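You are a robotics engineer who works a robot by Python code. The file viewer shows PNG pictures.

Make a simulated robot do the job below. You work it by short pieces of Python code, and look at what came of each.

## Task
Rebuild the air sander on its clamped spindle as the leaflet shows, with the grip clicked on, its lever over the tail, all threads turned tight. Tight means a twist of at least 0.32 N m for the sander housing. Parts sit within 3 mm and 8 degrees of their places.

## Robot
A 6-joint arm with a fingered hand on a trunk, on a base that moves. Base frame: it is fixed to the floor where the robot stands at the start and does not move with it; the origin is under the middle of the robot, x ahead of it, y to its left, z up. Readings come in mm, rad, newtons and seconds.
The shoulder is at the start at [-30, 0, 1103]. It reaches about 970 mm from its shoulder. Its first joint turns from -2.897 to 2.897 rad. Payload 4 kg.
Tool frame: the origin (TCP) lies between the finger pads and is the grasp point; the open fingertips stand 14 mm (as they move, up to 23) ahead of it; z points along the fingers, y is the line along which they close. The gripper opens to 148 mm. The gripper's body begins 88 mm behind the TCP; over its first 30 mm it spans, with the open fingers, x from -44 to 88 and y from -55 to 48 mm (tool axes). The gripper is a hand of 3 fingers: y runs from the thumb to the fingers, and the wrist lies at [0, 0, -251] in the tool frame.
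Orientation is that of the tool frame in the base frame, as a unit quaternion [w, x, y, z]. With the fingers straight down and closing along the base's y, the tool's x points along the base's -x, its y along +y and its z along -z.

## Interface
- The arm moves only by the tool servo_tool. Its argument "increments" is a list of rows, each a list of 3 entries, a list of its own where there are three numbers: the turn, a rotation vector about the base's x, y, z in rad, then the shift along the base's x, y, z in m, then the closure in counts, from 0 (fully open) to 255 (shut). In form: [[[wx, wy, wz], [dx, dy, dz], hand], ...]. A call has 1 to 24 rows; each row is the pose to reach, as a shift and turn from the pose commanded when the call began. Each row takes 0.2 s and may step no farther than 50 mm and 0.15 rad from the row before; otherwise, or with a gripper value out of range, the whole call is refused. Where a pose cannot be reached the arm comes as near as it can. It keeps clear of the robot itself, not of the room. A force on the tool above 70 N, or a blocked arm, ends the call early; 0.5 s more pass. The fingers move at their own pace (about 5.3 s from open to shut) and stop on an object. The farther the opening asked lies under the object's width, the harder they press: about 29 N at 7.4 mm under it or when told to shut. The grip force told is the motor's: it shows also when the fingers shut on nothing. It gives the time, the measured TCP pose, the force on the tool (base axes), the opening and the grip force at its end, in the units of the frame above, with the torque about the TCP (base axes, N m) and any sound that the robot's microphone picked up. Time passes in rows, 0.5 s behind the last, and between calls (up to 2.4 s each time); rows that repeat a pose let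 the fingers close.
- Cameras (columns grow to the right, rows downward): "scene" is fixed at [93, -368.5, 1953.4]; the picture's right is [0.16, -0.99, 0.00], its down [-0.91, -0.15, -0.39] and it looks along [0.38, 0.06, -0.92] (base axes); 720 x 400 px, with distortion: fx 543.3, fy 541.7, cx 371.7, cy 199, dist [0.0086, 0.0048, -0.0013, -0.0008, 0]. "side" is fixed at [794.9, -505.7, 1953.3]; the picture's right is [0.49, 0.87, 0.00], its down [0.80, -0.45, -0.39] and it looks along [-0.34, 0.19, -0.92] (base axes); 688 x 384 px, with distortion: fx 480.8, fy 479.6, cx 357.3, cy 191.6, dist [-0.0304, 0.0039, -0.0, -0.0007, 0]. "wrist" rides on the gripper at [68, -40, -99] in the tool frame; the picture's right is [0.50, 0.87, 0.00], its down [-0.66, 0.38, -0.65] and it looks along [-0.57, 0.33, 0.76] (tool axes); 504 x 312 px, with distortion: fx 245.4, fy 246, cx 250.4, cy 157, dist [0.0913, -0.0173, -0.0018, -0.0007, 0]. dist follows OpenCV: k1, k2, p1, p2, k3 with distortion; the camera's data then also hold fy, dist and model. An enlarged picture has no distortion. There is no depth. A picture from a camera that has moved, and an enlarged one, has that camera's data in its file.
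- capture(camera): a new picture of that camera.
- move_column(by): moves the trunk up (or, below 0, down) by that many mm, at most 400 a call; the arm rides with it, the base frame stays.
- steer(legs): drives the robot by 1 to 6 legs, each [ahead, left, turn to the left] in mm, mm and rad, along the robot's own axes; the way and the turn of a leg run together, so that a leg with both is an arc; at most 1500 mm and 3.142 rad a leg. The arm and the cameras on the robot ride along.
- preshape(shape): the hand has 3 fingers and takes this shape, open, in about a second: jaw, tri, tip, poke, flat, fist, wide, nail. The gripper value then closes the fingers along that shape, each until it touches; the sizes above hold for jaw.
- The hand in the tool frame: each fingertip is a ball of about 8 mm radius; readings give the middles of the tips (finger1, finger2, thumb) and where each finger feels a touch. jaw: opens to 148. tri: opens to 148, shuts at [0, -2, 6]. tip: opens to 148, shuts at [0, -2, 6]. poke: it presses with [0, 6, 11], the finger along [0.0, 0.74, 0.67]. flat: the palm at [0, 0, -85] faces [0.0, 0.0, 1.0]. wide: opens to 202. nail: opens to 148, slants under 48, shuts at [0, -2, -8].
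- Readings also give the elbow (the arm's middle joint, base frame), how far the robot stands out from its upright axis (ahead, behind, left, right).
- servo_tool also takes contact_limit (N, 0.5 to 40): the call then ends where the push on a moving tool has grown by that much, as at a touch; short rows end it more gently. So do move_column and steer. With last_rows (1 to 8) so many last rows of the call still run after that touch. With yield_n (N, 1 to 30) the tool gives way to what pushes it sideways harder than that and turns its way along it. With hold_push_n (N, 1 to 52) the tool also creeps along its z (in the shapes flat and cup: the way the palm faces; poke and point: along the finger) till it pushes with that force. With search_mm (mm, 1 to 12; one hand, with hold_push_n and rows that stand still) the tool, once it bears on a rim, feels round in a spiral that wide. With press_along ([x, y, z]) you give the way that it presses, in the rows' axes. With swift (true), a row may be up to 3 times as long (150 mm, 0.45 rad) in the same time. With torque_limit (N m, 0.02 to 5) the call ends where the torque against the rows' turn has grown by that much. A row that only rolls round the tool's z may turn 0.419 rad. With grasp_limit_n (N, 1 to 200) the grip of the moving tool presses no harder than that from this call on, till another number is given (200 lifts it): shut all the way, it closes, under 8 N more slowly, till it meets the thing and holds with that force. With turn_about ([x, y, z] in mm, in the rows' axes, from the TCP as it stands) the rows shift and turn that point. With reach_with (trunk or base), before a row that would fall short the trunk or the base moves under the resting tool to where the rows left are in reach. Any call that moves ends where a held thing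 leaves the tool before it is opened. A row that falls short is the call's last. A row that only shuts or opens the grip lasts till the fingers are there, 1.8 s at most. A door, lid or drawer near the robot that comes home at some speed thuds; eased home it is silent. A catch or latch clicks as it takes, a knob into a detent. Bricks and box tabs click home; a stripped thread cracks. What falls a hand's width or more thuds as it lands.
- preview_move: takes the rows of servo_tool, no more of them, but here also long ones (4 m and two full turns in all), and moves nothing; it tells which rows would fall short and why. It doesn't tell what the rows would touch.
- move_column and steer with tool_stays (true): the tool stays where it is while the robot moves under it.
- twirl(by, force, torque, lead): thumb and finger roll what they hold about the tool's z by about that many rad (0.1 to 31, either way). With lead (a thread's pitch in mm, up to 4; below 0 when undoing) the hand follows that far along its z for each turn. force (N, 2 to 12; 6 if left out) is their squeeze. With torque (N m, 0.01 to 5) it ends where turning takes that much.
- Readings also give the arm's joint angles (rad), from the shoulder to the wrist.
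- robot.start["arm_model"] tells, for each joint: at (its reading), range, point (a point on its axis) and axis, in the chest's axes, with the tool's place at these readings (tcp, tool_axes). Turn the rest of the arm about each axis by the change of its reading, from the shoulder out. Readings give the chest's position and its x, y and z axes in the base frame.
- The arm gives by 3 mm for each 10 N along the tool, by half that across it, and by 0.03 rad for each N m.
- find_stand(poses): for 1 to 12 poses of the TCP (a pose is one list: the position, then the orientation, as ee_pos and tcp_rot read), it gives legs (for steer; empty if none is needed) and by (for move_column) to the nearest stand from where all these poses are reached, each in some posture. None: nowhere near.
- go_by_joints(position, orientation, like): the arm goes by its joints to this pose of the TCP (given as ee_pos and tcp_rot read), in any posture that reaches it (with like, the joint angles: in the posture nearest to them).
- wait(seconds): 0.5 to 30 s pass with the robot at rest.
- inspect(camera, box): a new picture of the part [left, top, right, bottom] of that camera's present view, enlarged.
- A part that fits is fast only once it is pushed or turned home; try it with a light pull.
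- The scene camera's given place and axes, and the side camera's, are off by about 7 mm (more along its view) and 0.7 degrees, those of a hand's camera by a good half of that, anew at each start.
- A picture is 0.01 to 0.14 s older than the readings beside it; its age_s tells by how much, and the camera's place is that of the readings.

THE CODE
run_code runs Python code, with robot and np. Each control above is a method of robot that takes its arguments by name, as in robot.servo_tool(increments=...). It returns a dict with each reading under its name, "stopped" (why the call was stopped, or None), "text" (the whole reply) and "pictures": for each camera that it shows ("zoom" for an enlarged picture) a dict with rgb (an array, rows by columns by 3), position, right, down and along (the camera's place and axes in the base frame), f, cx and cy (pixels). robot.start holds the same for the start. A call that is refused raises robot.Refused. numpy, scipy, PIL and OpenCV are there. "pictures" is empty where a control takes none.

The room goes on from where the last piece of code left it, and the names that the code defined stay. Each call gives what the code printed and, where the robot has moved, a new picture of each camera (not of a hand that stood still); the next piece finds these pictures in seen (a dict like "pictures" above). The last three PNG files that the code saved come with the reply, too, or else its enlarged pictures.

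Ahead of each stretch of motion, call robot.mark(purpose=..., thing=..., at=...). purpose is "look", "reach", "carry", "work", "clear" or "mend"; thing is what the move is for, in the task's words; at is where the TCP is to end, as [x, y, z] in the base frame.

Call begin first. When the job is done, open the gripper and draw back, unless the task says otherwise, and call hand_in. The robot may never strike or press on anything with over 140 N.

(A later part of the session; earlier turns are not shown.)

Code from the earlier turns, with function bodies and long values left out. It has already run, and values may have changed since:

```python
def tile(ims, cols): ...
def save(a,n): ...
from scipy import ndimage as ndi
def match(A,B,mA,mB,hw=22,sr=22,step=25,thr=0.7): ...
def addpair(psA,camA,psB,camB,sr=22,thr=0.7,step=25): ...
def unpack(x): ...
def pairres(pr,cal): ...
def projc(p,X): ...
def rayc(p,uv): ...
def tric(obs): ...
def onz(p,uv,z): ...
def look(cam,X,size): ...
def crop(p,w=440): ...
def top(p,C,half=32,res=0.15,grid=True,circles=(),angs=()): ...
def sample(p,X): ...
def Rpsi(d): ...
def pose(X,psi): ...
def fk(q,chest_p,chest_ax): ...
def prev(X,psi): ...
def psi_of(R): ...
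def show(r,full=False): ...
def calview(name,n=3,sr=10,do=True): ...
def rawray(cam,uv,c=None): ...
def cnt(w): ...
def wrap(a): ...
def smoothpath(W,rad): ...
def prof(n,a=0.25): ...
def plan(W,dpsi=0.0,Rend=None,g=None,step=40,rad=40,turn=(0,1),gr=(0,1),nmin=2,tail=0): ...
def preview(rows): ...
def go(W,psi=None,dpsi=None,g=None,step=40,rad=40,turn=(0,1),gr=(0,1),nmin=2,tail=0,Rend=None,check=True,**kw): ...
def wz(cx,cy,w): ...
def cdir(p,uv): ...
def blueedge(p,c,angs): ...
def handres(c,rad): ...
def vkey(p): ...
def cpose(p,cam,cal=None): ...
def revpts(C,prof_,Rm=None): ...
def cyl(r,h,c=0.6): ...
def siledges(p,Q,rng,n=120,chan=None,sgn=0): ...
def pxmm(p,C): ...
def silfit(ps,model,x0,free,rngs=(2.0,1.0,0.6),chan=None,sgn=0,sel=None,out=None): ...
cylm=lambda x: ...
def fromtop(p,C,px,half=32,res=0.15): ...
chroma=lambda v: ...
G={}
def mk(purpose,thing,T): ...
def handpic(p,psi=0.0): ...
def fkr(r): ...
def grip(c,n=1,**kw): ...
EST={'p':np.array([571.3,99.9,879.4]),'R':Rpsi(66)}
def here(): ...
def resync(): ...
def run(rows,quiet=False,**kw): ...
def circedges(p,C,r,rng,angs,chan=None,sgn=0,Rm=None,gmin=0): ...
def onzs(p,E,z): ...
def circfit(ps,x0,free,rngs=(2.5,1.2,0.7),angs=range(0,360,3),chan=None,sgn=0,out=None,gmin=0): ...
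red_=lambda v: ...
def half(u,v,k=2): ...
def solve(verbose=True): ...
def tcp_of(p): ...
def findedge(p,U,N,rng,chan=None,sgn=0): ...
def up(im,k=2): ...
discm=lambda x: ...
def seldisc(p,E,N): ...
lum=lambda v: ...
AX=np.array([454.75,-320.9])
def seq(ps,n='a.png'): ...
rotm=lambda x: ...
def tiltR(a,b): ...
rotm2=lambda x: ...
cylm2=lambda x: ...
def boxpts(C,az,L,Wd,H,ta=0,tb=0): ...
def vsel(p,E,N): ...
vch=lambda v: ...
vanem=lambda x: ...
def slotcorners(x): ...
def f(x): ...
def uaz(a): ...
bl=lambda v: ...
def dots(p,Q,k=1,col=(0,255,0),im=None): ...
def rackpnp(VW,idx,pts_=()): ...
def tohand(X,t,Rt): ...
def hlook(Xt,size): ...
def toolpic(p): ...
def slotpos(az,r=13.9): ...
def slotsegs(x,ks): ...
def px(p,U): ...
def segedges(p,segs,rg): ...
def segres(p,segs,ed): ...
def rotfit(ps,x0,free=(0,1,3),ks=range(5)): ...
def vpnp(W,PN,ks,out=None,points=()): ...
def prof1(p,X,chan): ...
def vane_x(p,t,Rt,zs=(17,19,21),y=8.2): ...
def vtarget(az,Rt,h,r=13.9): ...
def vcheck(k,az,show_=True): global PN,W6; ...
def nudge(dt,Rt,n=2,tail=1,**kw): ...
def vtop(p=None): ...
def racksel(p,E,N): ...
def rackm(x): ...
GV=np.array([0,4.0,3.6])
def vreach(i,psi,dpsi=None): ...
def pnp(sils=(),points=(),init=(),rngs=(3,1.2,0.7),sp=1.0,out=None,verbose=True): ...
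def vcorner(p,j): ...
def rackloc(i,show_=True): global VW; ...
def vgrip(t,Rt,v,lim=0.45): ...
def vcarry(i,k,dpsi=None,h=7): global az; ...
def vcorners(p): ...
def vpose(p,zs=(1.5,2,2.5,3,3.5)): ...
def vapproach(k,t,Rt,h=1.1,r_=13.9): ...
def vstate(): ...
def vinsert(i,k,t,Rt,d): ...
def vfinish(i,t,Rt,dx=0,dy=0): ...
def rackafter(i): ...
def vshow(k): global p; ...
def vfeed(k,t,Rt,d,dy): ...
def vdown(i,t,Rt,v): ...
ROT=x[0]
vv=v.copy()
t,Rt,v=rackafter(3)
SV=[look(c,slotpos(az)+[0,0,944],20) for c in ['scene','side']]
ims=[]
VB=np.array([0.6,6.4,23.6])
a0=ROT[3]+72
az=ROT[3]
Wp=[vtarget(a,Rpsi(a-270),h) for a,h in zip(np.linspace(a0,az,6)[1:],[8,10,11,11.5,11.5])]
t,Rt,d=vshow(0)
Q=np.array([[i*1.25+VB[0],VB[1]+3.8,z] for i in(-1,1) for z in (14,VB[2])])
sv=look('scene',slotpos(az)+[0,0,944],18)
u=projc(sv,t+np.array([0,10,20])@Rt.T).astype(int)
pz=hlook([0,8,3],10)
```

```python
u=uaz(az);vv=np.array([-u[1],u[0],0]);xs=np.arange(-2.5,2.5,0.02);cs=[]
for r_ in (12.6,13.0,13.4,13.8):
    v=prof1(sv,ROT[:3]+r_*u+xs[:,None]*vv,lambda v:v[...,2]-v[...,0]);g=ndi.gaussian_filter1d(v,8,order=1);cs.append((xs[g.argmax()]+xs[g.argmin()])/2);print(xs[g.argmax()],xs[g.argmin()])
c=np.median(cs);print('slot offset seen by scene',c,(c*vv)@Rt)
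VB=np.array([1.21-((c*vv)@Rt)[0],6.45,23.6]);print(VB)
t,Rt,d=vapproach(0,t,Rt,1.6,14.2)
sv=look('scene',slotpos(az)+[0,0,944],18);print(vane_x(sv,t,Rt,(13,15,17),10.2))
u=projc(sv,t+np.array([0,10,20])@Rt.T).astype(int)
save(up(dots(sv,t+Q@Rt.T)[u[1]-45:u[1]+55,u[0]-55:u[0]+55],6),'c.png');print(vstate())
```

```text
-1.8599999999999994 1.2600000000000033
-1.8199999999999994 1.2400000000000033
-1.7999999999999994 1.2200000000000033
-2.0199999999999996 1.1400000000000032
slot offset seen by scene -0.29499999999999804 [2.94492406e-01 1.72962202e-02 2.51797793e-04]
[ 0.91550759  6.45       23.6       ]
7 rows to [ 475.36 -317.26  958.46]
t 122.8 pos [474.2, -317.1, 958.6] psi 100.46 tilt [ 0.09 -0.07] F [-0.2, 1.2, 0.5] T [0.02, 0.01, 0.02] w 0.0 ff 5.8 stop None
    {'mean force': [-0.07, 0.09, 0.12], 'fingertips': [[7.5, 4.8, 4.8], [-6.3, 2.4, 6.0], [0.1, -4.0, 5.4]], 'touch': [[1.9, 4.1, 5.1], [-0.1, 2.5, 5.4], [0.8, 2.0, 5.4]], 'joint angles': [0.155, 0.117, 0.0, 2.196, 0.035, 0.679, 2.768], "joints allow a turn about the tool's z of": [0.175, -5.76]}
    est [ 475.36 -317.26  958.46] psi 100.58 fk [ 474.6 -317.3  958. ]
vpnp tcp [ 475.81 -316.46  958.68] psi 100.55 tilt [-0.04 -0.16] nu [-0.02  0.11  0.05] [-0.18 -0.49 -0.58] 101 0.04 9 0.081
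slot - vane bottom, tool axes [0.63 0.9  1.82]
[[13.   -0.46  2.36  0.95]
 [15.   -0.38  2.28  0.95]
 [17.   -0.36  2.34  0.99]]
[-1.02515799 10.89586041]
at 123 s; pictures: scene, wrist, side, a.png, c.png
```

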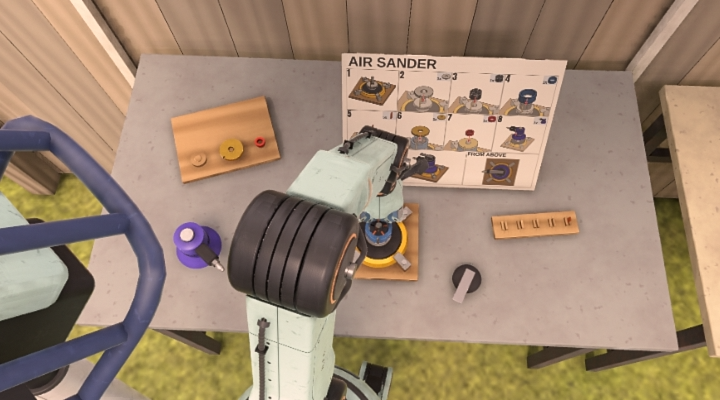

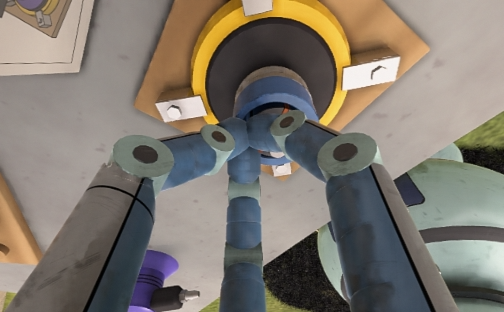

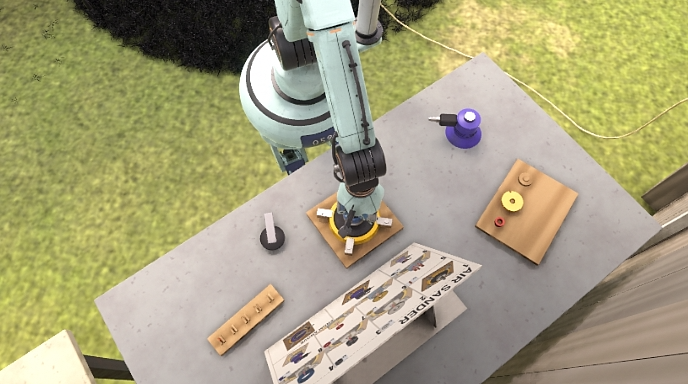

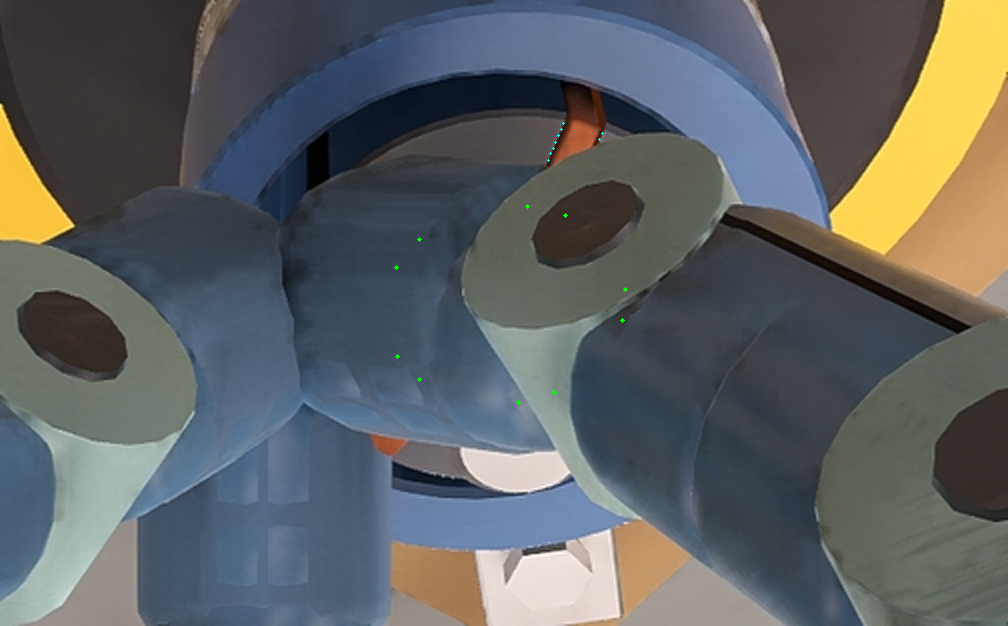

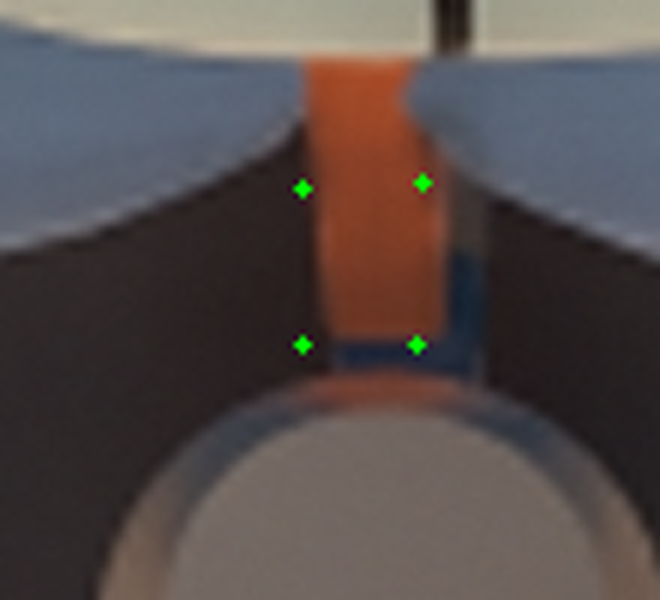

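```python
d[0]=0.55
ok,t,Rt,d=vfeed(0,t,Rt,d,0.3)
if ok: ok=vfinish(3,t,Rt,0.6*d[0],0.0)
```

```text
t 124.1 pos [475.1, -319.6, 953.8] psi 100.46 tilt [ 0.09 -0.07] F [0.3, -0.3, -0.6] T [0.01, -0.03, 0.02] w 0.0 ff 6.4 stop None
    {'mean force': [0.08, -0.18, -0.37], 'fingertips': [[7.4, 4.9, 5.1], [-6.3, 2.4, 6.0], [0.1, -4.0, 5.4]], 'touch': [[1.4, 3.3, 4.9], [0.3, 4.3, 5.5], [-0.2, 2.5, 5.5]], 'joint angles': [0.159, 0.127, 0.0, 2.199, 0.037, 0.665, 2.765], "joints allow a turn about the tool's z of": [0.175, -5.76]}
    est [ 475.6  -316.98  954.86] psi 100.58 fk [ 474.9 -318.9  953.5]
vpnp tcp [ 475.83 -317.61  954.33] psi 100.51 tilt [ 0.03 -0.1 ] nu [ 0.01 -0.02 -0.  ] [-1.5  -0.83  0.13] 101 0.031 1 0.019
slot - vane bottom, tool axes [-0.47  0.74 -2.54]
top moved [-0.05  0.15]
t 125.1 pos [476.0, -317.5, 947.9] psi 100.46 tilt [ 0.09 -0.07] F [-0.9, 0.2, -0.2] T [-0.01, 0.03, -0.01] w 0.0 ff 6.0 stop None
    {'fingertips': [[7.4, 4.9, 5.1], [-6.3, 2.4, 6.0], [0.1, -4.0, 5.4]], 'touch': [[1.8, 3.6, 5.2], [0.4, 3.2, 4.6], [-0.2, 3.3, 4.7]], 'joint angles': [0.155, 0.136, 0.0, 2.203, 0.037, 0.653, 2.768], "joints allow a turn about the tool's z of": [0.175, -5.76]}
    est [ 475.78 -317.34  950.  ] psi 100.58 fk [ 474.9 -317.4  949. ]
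top moved [-0.01  0.06]
t 126.1 pos [475.8, -317.5, 947.9] psi 100.46 tilt [ 0.09 -0.07] F [-0.5, 0.6, 0.9] T [0.02, -0.03, 0.0] w 12.3 ff 0.1 stop None
    {'mean force': [-0.01, -0.2, -0.05], 'fingertips': [[12.5, 7.5, 6.5], [-12.9, 7.4, 6.1], [0.2, -14.5, 6.4]], 'joint angles': [0.155, 0.136, 0.0, 2.203, 0.037, 0.653, 2.766], "joints allow a turn about the tool's z of": [0.175, -5.76]}
at 126 s; pictures: scene, wrist, side, a.png
```

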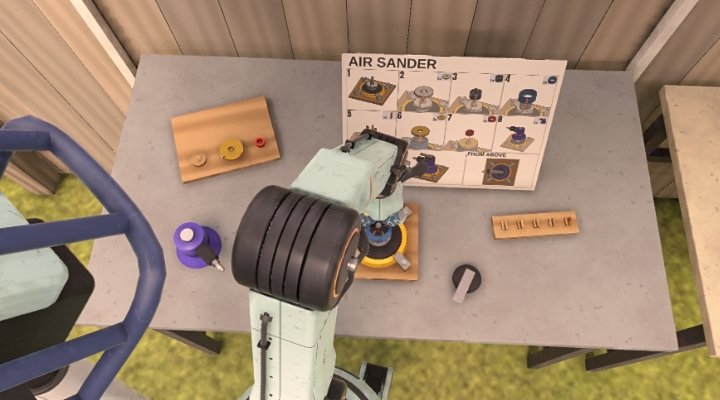

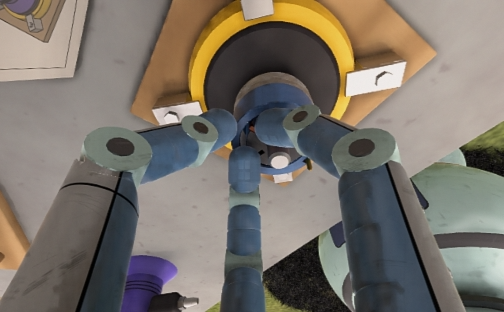

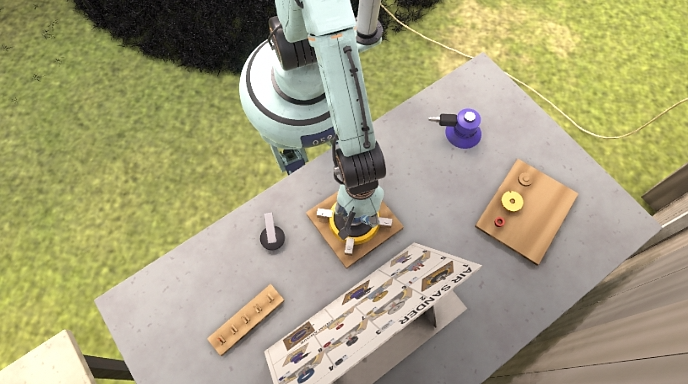

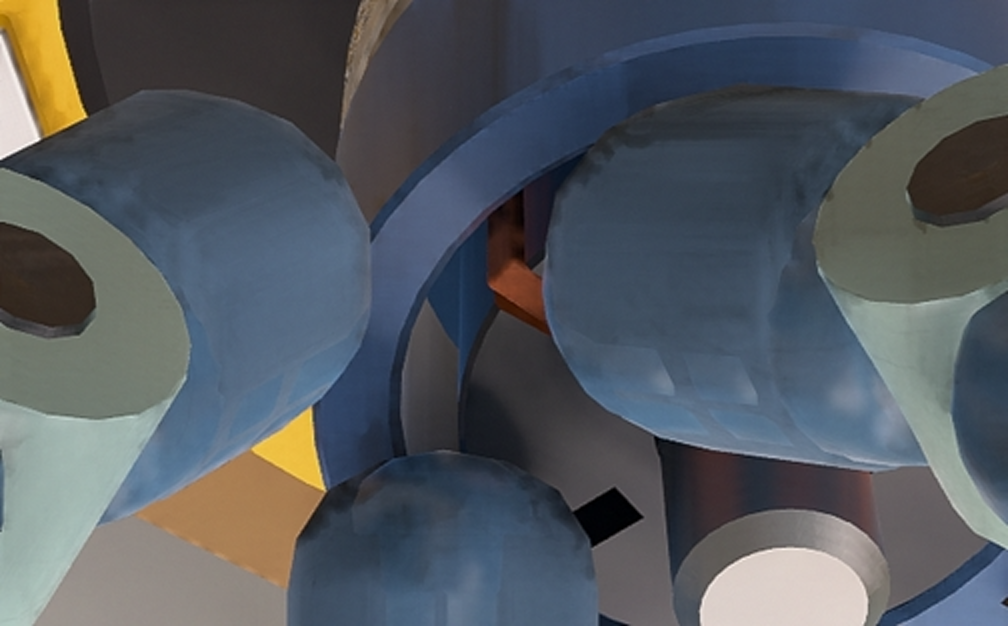

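```python
GV=np.array([0.25,4.15,2.6])
r=vreach(4,103.8)
t,Rt,v=rackloc(4)
RS3=[look(c,[AX[0],AX[1],930],60) for c in ['side','scene']];x=rotfit(RS3[:1],ROT,ks=[1],free=(0,1));print(x);print(rotfit(RS3[1:],ROT,ks=[1],free=(0,1)));save(tile([top(q,ROT[:3],half=28,res=0.1) for q in RS3],2),'b.png')
t,Rt,v=vdown(4,t,Rt,v)
```

```text
19 rows to [ 562.7  -710.14  899.05]
t 130.0 pos [561.7, -710.3, 897.6] psi 103.97 tilt [ 0.09 -0.07] F [0.5, -0.4, -1.2] T [0.01, -0.05, -0.01] w 19.2 ff 0.0 stop None
    {'mean force': [-0.45, -0.43, -0.59], 'fingertips': [[14.6, 9.0, 5.9], [-15.3, 9.3, 5.9], [0.5, -17.5, 5.9]], 'joint angles': [0.778, 0.853, 0.0, 1.124, 0.124, 1.059, 2.056], "joints allow a turn about the tool's z of": [0.873, -5.061]}
    est [ 562.7  -710.14  899.05] psi 103.80 fk [ 562.  -710.4  897.9]
pnp tcp [ 563.73 -709.82  900.36] psi 103.85 tilt [0.09 0.04] nu [ 0.04 -0.05  0.04] [-2.27 -0.01 -0.79] res [(94, 0.03), (68, 0.13)]
vane top in tool [ 0.32  5.25 16.9 ]
(array([ 455.05039542, -321.1011178 ,  933.27      ,    7.0822502 ,
          9.53      ,    3.07      ]), np.float64(0.03153460021426062), 34)
(array([ 455.08593596, -321.31095389,  933.27      ,    7.0822502 ,
          9.53      ,    3.07      ]), np.float64(0.01728391099381281), 34)
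6 rows to [ 562.7  -710.14  886.26]
t 131.7 pos [560.7, -711.8, 885.6] psi 103.97 tilt [ 0.09 -0.07] F [-1.2, 0.4, 0.3] T [0.02, -0.02, -0.03] w 14.0 ff 0.1 stop None
    {'mean force': [0.19, -0.14, 0.17], 'fingertips': [[12.7, 6.8, 6.2], [-13.0, 7.3, 6.3], [0.4, -14.4, 6.5]], 'joint angles': [0.778, 0.869, 0.0, 1.133, 0.126, 1.033, 2.054], "joints allow a turn about the tool's z of": [0.873, -5.061]}
    est [ 562.7  -710.14  886.26] psi 103.80 fk [ 560.8 -711.2  884.8]
pnp tcp [ 562.26 -709.98  885.69] psi 103.90 tilt [0.17 0.02] nu [ 0.07 -0.04  0.05] [-0.65 -1.42 -1.14] res [(110, 0.06), (58, 0.16)]
vane top in tool [0.51 3.76 2.23]
at 132 s; pictures: scene, wrist, side, b.png, a.png
```

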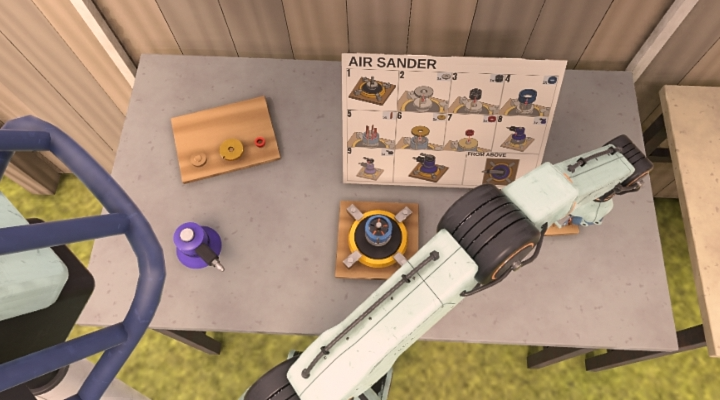

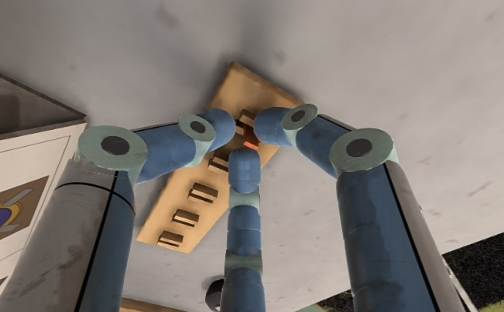

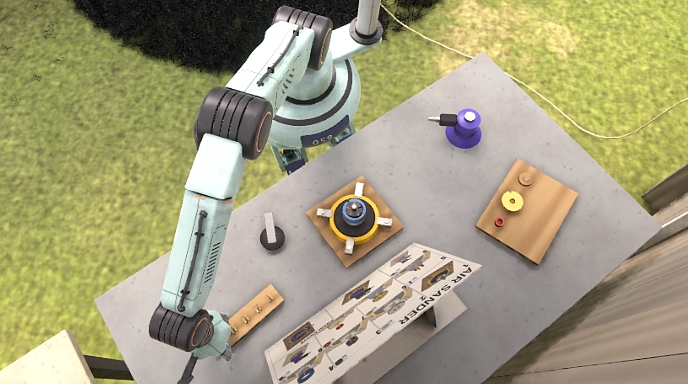

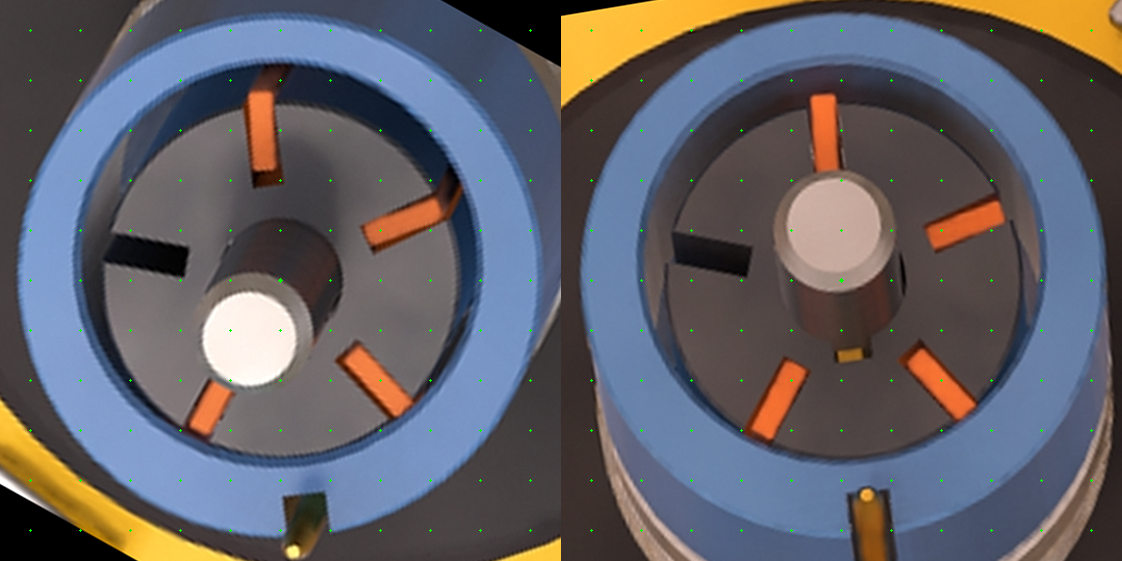

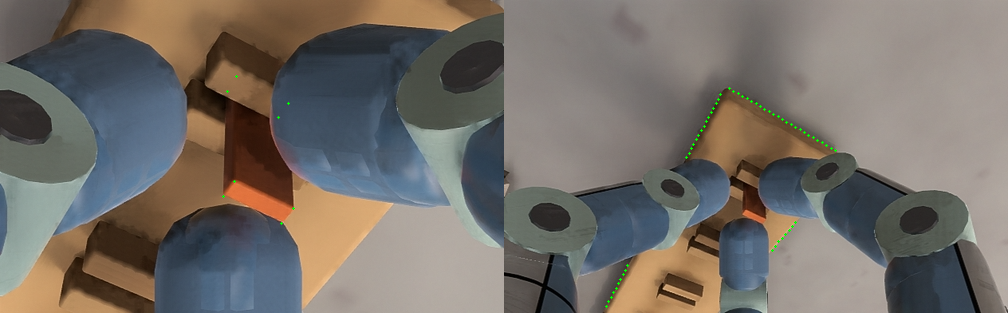

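```python
vgrip(t,Rt,v,lim=0.6)
p=hlook([0,4,14],30);vpose(p,(0.8,1.3,1.8));save(up(p['rgb']),'a.png')
s0=vstate();print(s0)
if s0[1]<9.4:
    VB=np.array([-0.4,3.7,22.8])
    r=vcarry(4,1,h=6)
    t,Rt,d=vshow(1);vpose(p,(0.5,1.0))
```

```text
t 132.9 pos [560.6, -711.6, 885.6] psi 103.97 tilt [ 0.09 -0.07] F [-0.9, -0.7, 0.7] T [0.0, 0.02, 0.0] w 0.0 ff 6.5 stop None
    {'mean force': [-0.21, 0.0, 0.45], 'fingertips': [[7.6, 3.5, 6.4], [-7.8, 3.5, 5.7], [-0.1, -7.4, 6.3]], 'touch': [[0.6, 3.1, 7.1], [-2.2, 4.8, 8.9], [-0.5, -1.1, 6.1]], 'joint angles': [0.778, 0.869, 0.0, 1.133, 0.126, 1.033, 2.054], "joints allow a turn about the tool's z of": [0.873, -5.061]}
vtop [-1.31  1.02  7.09]
ztop 0.8 top c [-0.18  3.38] bottom c None
ztop 1.3 top c [-0.53  3.6 ] bottom c None
ztop 1.8 top c [-0.88  3.82] bottom c None
[-2.45871595  7.78660448]
t 137.8 pos [456.8, -305.8, 959.9] psi 169.22 tilt [-0.22  0.14] F [-0.2, -0.3, -1.1] T [-0.01, 0.01, -0.03] w 0.0 ff 5.9 stop None
    {'mean force': [0.23, 0.22, -0.26], 'fingertips': [[7.6, 3.5, 6.4], [-6.7, 4.2, 6.4], [-0.9, -6.9, 4.9]], 'touch': [[0.8, 3.5, 6.3], [-0.9, 4.2, 6.0], [0.5, -0.5, 5.9]], 'joint angles': [0.131, 0.075, 0.0, 2.253, 0.037, 0.668, 1.593], "joints allow a turn about the tool's z of": [1.396, -4.538]}
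    est [ 458.78 -303.9   962.07] psi 169.08 fk [ 456.7 -304.9  959.5]
vpnp tcp [ 457.73 -303.47  960.26] psi 169.18 tilt [-0.2   0.04] nu [-0.05  0.06  0.04] [-1.08  0.63 -0.67] 96 0.044 23 0.054
slot - vane bottom, tool axes [1.2  0.22 4.19]
ztop 1.5 top c [-0.62  4.27] bottom c [-0.27  3.07]
ztop 2 top c [-0.98  4.49] bottom c [-0.54  3.22]
ztop 2.5 top c [-1.33  4.72] bottom c [-0.82  3.37]
ztop 3 top c [-1.68  4.95] bottom c [-1.1   3.52]
ztop 3.5 top c [-2.03  5.17] bottom c [-1.38  3.66]
ztop 0.5 top c [0.08 3.82] bottom c [0.29 2.77]
ztop 1.0 top c [-0.27  4.04] bottom c [0.01 2.92]
at 138 s; pictures: scene, wrist, side, a.png, b.png
```

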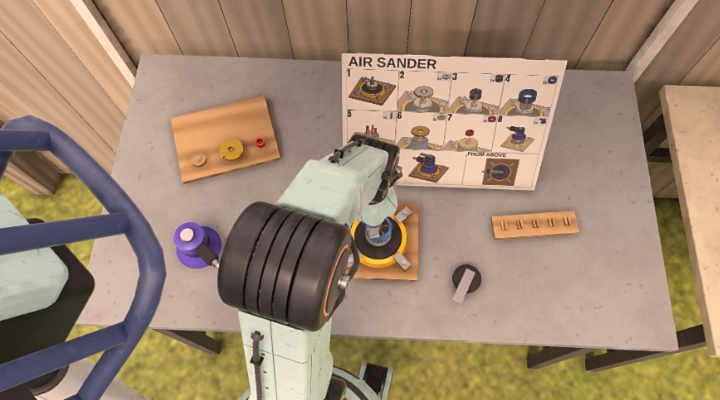

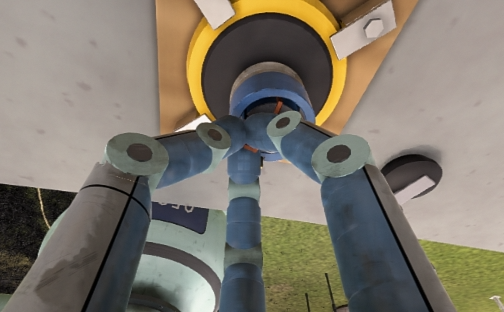

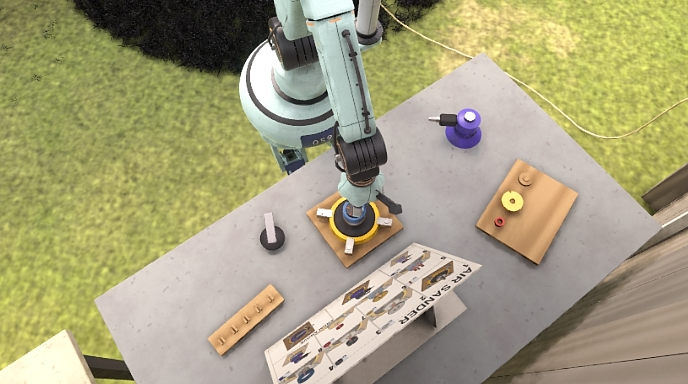

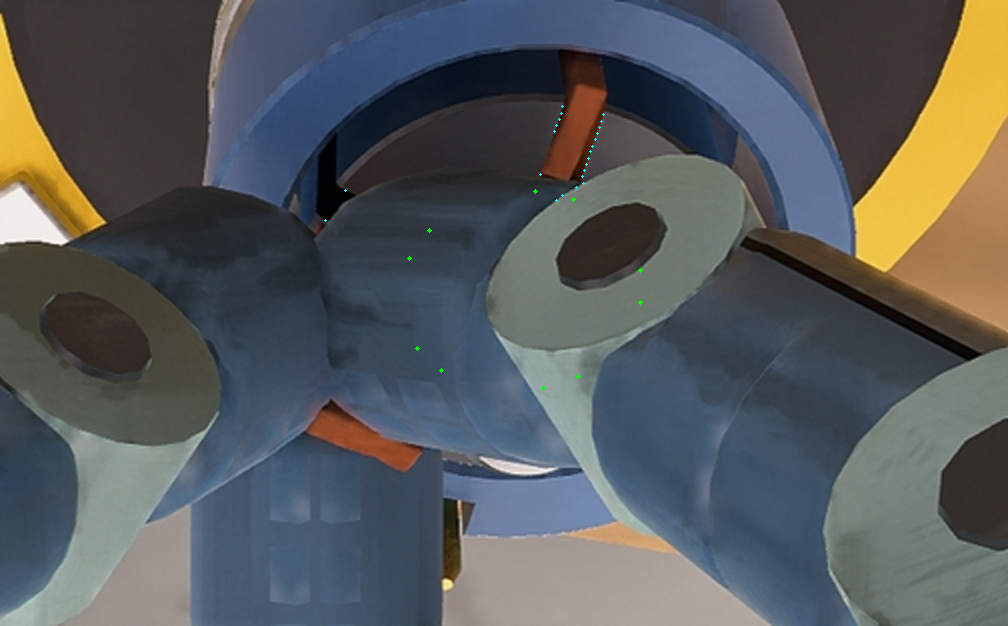

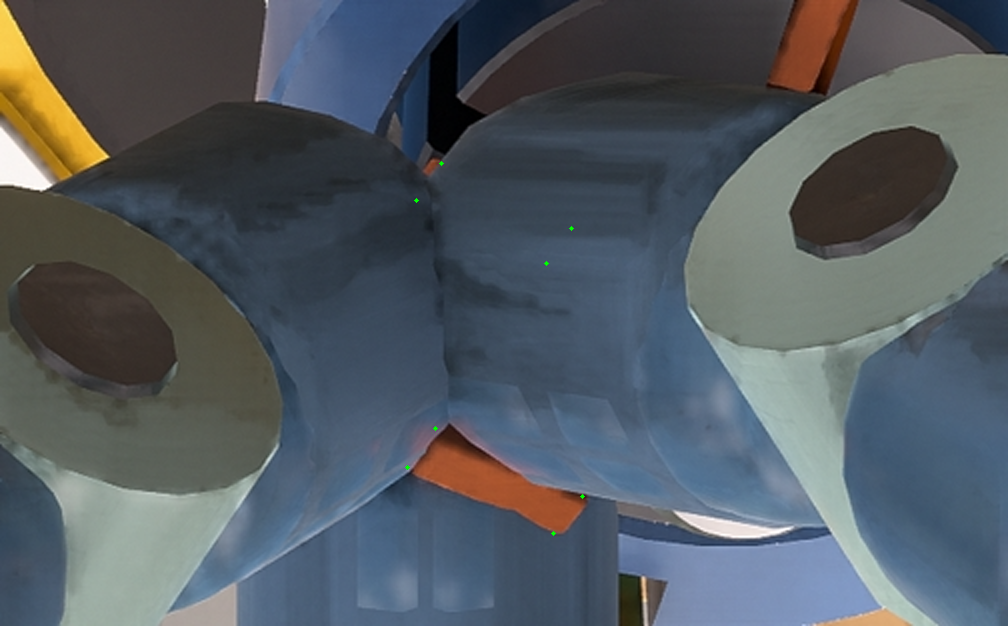

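```python
VB=np.array([-0.22,3.15,22.95])
EST['p']=t.copy();T=vtarget(az,Rt,1.5,14.1);T[:2]=t[:2]+0.8*(T-t)[:2]
go([T+[0,0,1.8],T],step=3,rad=1,tail=2,check=False)
t,Rt,d=vcheck(1,az)
p=hlook([0,4,14],30);vpose(p,(1.4,));save(up(p['rgb']),'b.png')
```

```text
4 rows to [ 458.43 -304.07  957.72]
t 138.8 pos [458.9, -304.4, 957.5] psi 169.22 tilt [-0.22  0.14] F [-0.2, 0.6, -0.3] T [-0.02, -0.05, 0.0] w 0.0 ff 5.9 stop None
    {'mean force': [0.02, -0.23, 0.48], 'fingertips': [[6.8, 4.4, 6.5], [-6.7, 4.2, 6.4], [-0.9, -6.9, 4.9]], 'touch': [[0.4, 4.1, 5.8], [-0.6, 3.2, 6.0], [0.3, -0.9, 7.1]], 'joint angles': [0.133, 0.082, 0.0, 2.25, 0.037, 0.665, 1.593], "joints allow a turn about the tool's z of": [1.396, -4.538]}
    est [ 458.43 -304.07  957.72] psi 169.08 fk [ 457.7 -305.8  957.7]
vpnp tcp [ 459.32 -303.91  958.8 ] psi 169.18 tilt [-0.15  0.09] nu [-0.01  0.11  0.06] [-1.99 -0.67 -0.63] 102 0.038 13 0.117
slot - vane bottom, tool axes [-0.65  0.66  2.58]
ztop 1.4 top c [-0.55  4.23] bottom c [-0.22  3.04]
at 139 s; pictures: scene, wrist, side, a.png, b.png
```

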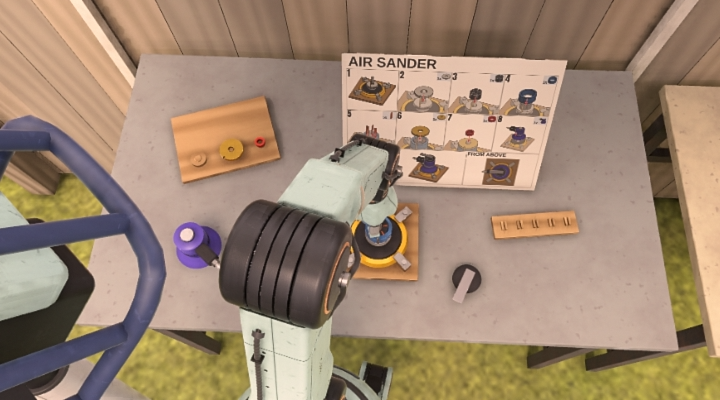

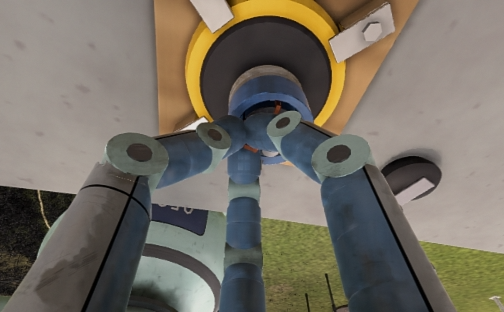

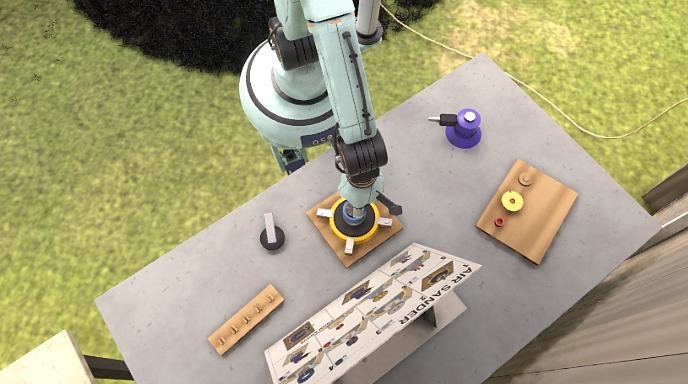

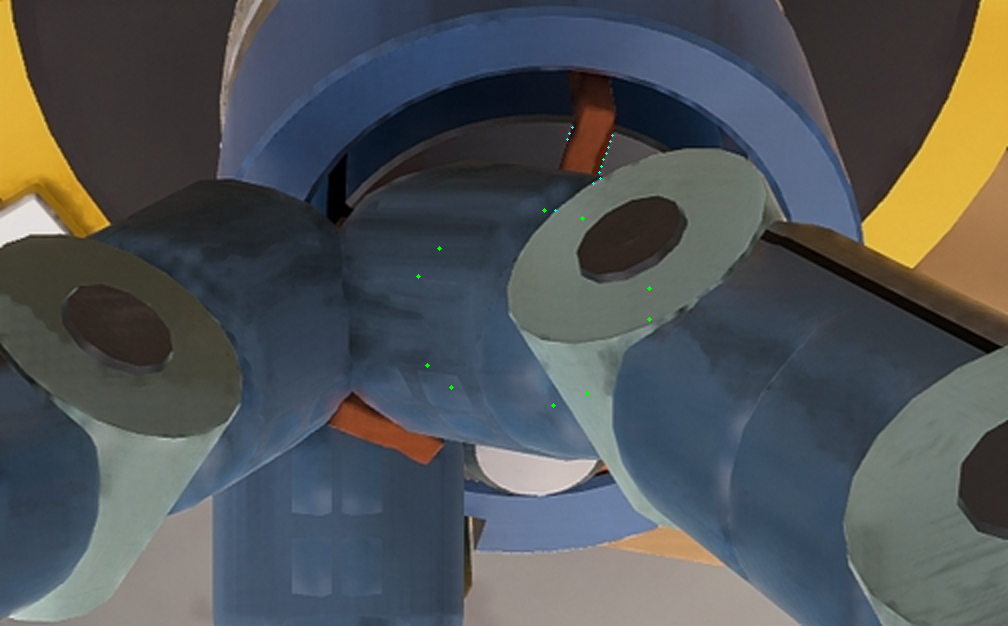

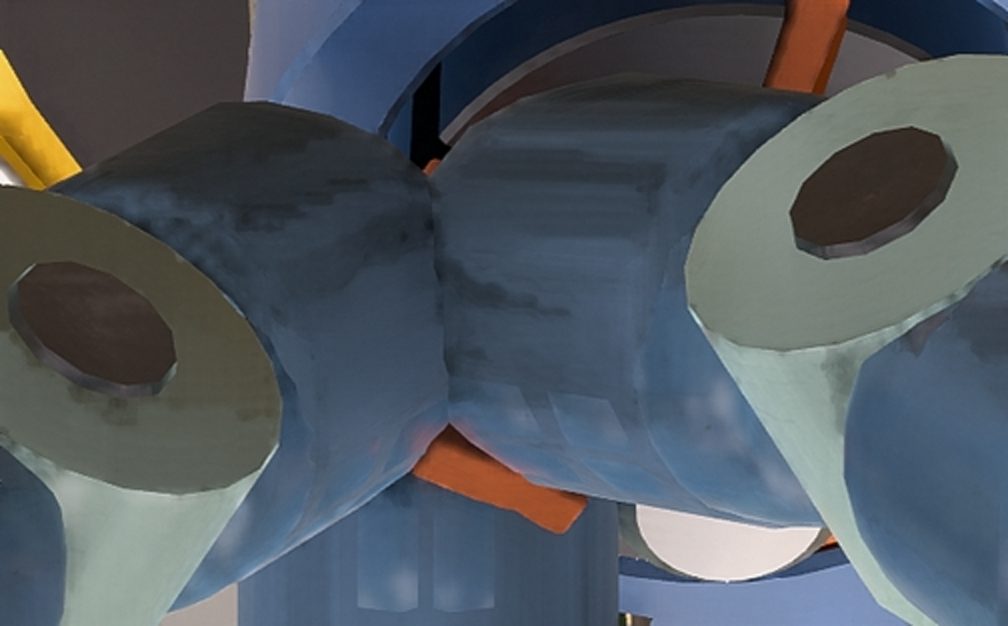

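```python
EST['p']=t.copy()
nudge([-0.3,0.15,1.3],Rt,tail=2)
t,Rt,d=vcheck(1,az)
if abs(d[0])<0.4 and d[2]>0.2 and -0.3<d[1]<1.3:
    ok,t,Rt,d=vfeed(1,t,Rt,d*np.array([0.6,1,1]),0.0)
    if ok: ok=vfinish(4,t,Rt,0.5*d[0],0.0)
else: save(up(hlook([0,4,14],30)['rgb']),'b.png')
```

```text
t 139.7 pos [457.8, -305.8, 956.4] psi 169.22 tilt [-0.22  0.14] F [0.3, 0.4, 0.4] T [0.01, -0.01, -0.02] w 0.3 ff 6.5 stop None
    {'mean force': [0.21, 0.34, -0.19], 'fingertips': [[6.8, 4.4, 6.5], [-6.7, 4.2, 6.4], [-0.9, -6.9, 4.9]], 'touch': [[1.5, 4.4, 5.5], [-0.9, 4.1, 5.9], [-0.1, -0.7, 5.2]], 'joint angles': [0.133, 0.082, 0.0, 2.253, 0.037, 0.66, 1.592], "joints allow a turn about the tool's z of": [1.396, -4.538]}
    est [ 458.99 -304.    957.5 ] psi 169.08 fk [ 457.5 -305.9  957. ]
vpnp tcp [ 458.37 -304.12  957.29] psi 169.18 tilt [-0.14  0.1 ] nu [-0.01  0.14  0.07] [-1.69 -1.03 -0.44] 103 0.048 18 0.121
slot - vane bottom, tool axes [0.24 0.29 1.07]
t 141.0 pos [457.5, -305.9, 954.2] psi 169.22 tilt [-0.22  0.14] F [-0.7, -0.4, 0.3] T [0.04, 0.01, -0.01] w 0.3 ff 5.8 stop None
    {'mean force': [-0.11, -0.58, 0.15], 'fingertips': [[6.8, 4.4, 6.5], [-6.7, 4.2, 6.4], [-0.9, -6.9, 4.9]], 'touch': [[1.0, 4.8, 6.0], [-1.1, 4.0, 5.8], [-0.6, -0.6, 5.2]], 'joint angles': [0.133, 0.089, 0.0, 2.255, 0.037, 0.653, 1.592], "joints allow a turn about the tool's z of": [1.396, -4.538]}
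    est [ 458.48 -304.14  954.22] psi 169.08 fk [ 457.1 -305.9  953.9]
vpnp tcp [ 458.44 -304.09  954.78] psi 169.16 tilt [-0.18  0.04] nu [-0.01  0.1   0.04] [ 0.52 -0.41 -0.71] 100 0.032 11 0.083
slot - vane bottom, tool axes [ 0.19  0.3  -1.44]
top moved [ 0.   -0.15]
t 141.9 pos [458.8, -305.6, 949.4] psi 169.22 tilt [-0.22  0.14] F [0.0, -0.4, 0.6] T [-0.03, 0.02, 0.03] w 0.3 ff 5.9 stop None
    {'fingertips': [[6.8, 4.4, 6.5], [-6.7, 4.2, 6.4], [-0.9, -6.9, 4.9]], 'touch': [[1.0, 3.4, 5.8], [-1.4, 3.6, 6.3], [0.0, -0.6, 5.3]], 'joint angles': [0.131, 0.099, 0.0, 2.257, 0.037, 0.639, 1.592], "joints allow a turn about the tool's z of": [1.396, -4.538]}
    est [ 458.51 -304.1   950.  ] psi 169.08 fk [ 458.3 -305.5  949.8]
top moved [ 0.03 -0.  ]
t 142.9 pos [458.8, -305.6, 949.5] psi 169.22 tilt [-0.22  0.14] F [-0.3, 0.1, -0.4] T [0.02, -0.03, -0.02] w 12.7 ff 0.1 stop None
    {'mean force': [-0.19, -0.02, 0.02], 'fingertips': [[12.8, 7.3, 5.6], [-13.5, 7.6, 6.1], [-0.1, -14.4, 6.3]], 'joint angles': [0.131, 0.099, 0.0, 2.257, 0.037, 0.639, 1.592], "joints allow a turn about the tool's z of": [1.396, -4.538]}
at 143 s; pictures: scene, wrist, side, a.png
```

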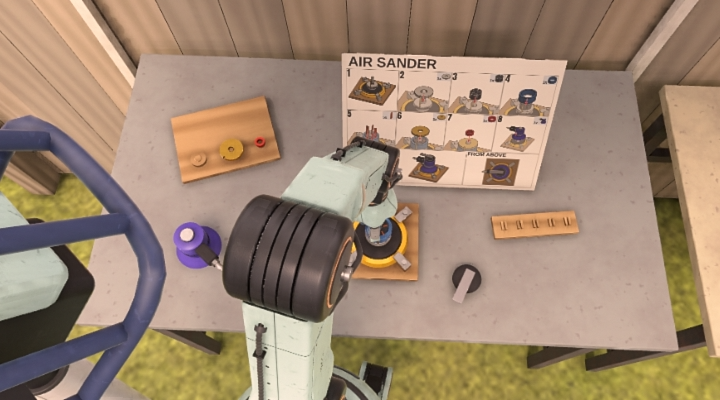

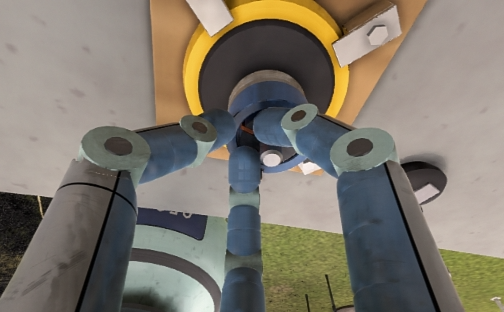

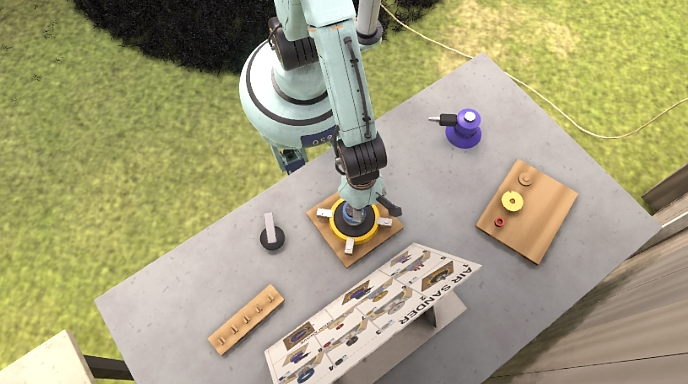

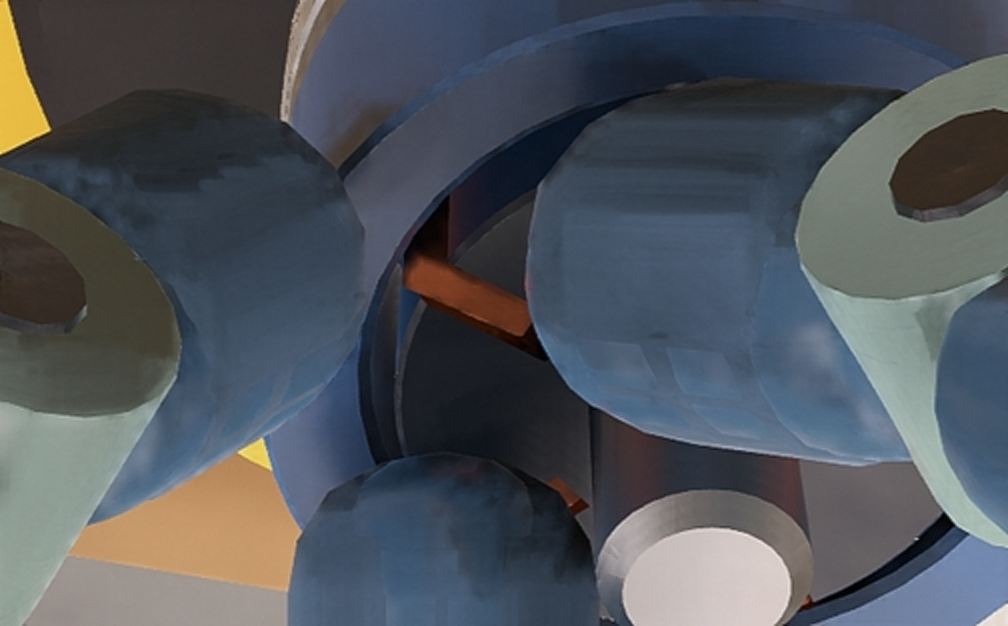

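```python
bch=lambda v:v[...,2]/(v.sum(-1)+10)*500
BR=[look(c,G['brass'][:3],75) for c in ['scene','side']]
G['brass'],e=silfit(BR,cylm,np.r_[G['brass'][:2]+[0.2,0.5],876.0,26.15,6.2],[0,1,3],chan=bch,sgn=1);print(G['brass'],e)
save(tile([top(q,G['brass'][:3],half=29,res=0.1,angs=[154.5]) for q in BR],2),'b.png')
t=EST['p'];C=G['brass'][:3];T=np.r_[C[:2],879.3]
mk('reach','brass end plate',T)
r=go([[t[0],t[1],1005],[520,-120,1000],[C[0],C[1],950],T+[0,0,20]],psi=-55.5,g=cnt(66),step=40,rad=35,turn=(0.1,0.95),gr=(0.2,0.7),tail=1)
p=look('wrist',C,80);o=[];tt,Rt=tcp_of(p)
y,e=silfit([p],cylm,G['brass'],[0,1],rngs=(4,2,0.8),chan=bch,sgn=1,out=o);print(y,e,'rel',y[:3]-tt,'dead reckoning',C-EST['p'])
save(up(o[0]),'a.png')
RS3=[look(c,[AX[0],AX[1],930],60) for c in ['side','scene']];save(tile([top(q,np.r_[AX,933.5],half=28,res=0.1,circles=[13.7,25.5]) for q in RS3],2),'c.png')
```

```text
[603.82971446  33.12397496 876.          26.35383072   6.2       ] 0.13919212911457998
26 rows to [603.83  33.12 899.3 ]
t 148.8 pos [602.6, 31.0, 897.8] psi -55.69 tilt [-0.21 -0.41] F [-0.4, -0.7, 0.8] T [0.02, -0.02, 0.0] w 65.0 ff 0.0 stop None
    {'fingertips': [[35.4, 20.2, 6.2], [-34.9, 20.4, 6.1], [-0.2, -41.0, 6.1]], 'joint angles': [-0.541, 0.658, 0.0, 1.473, -0.105, 0.89, -0.003], "joints allow a turn about the tool's z of": [2.967, -2.967]}
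    est [603.83  33.12 899.3 ] psi -55.50 fk [601.5  30.9 898.2]
[604.97834732  32.80734717 876.          26.35383072   6.2       ] 0.06764583042454986 rel [  2.40101148   0.75451932 -23.52361546] dead reckoning [ 0.00000000e+00 -7.10542736e-15 -2.33000000e+01]
at 149 s; pictures: scene, wrist, side, b.png, a.png, c.png
```

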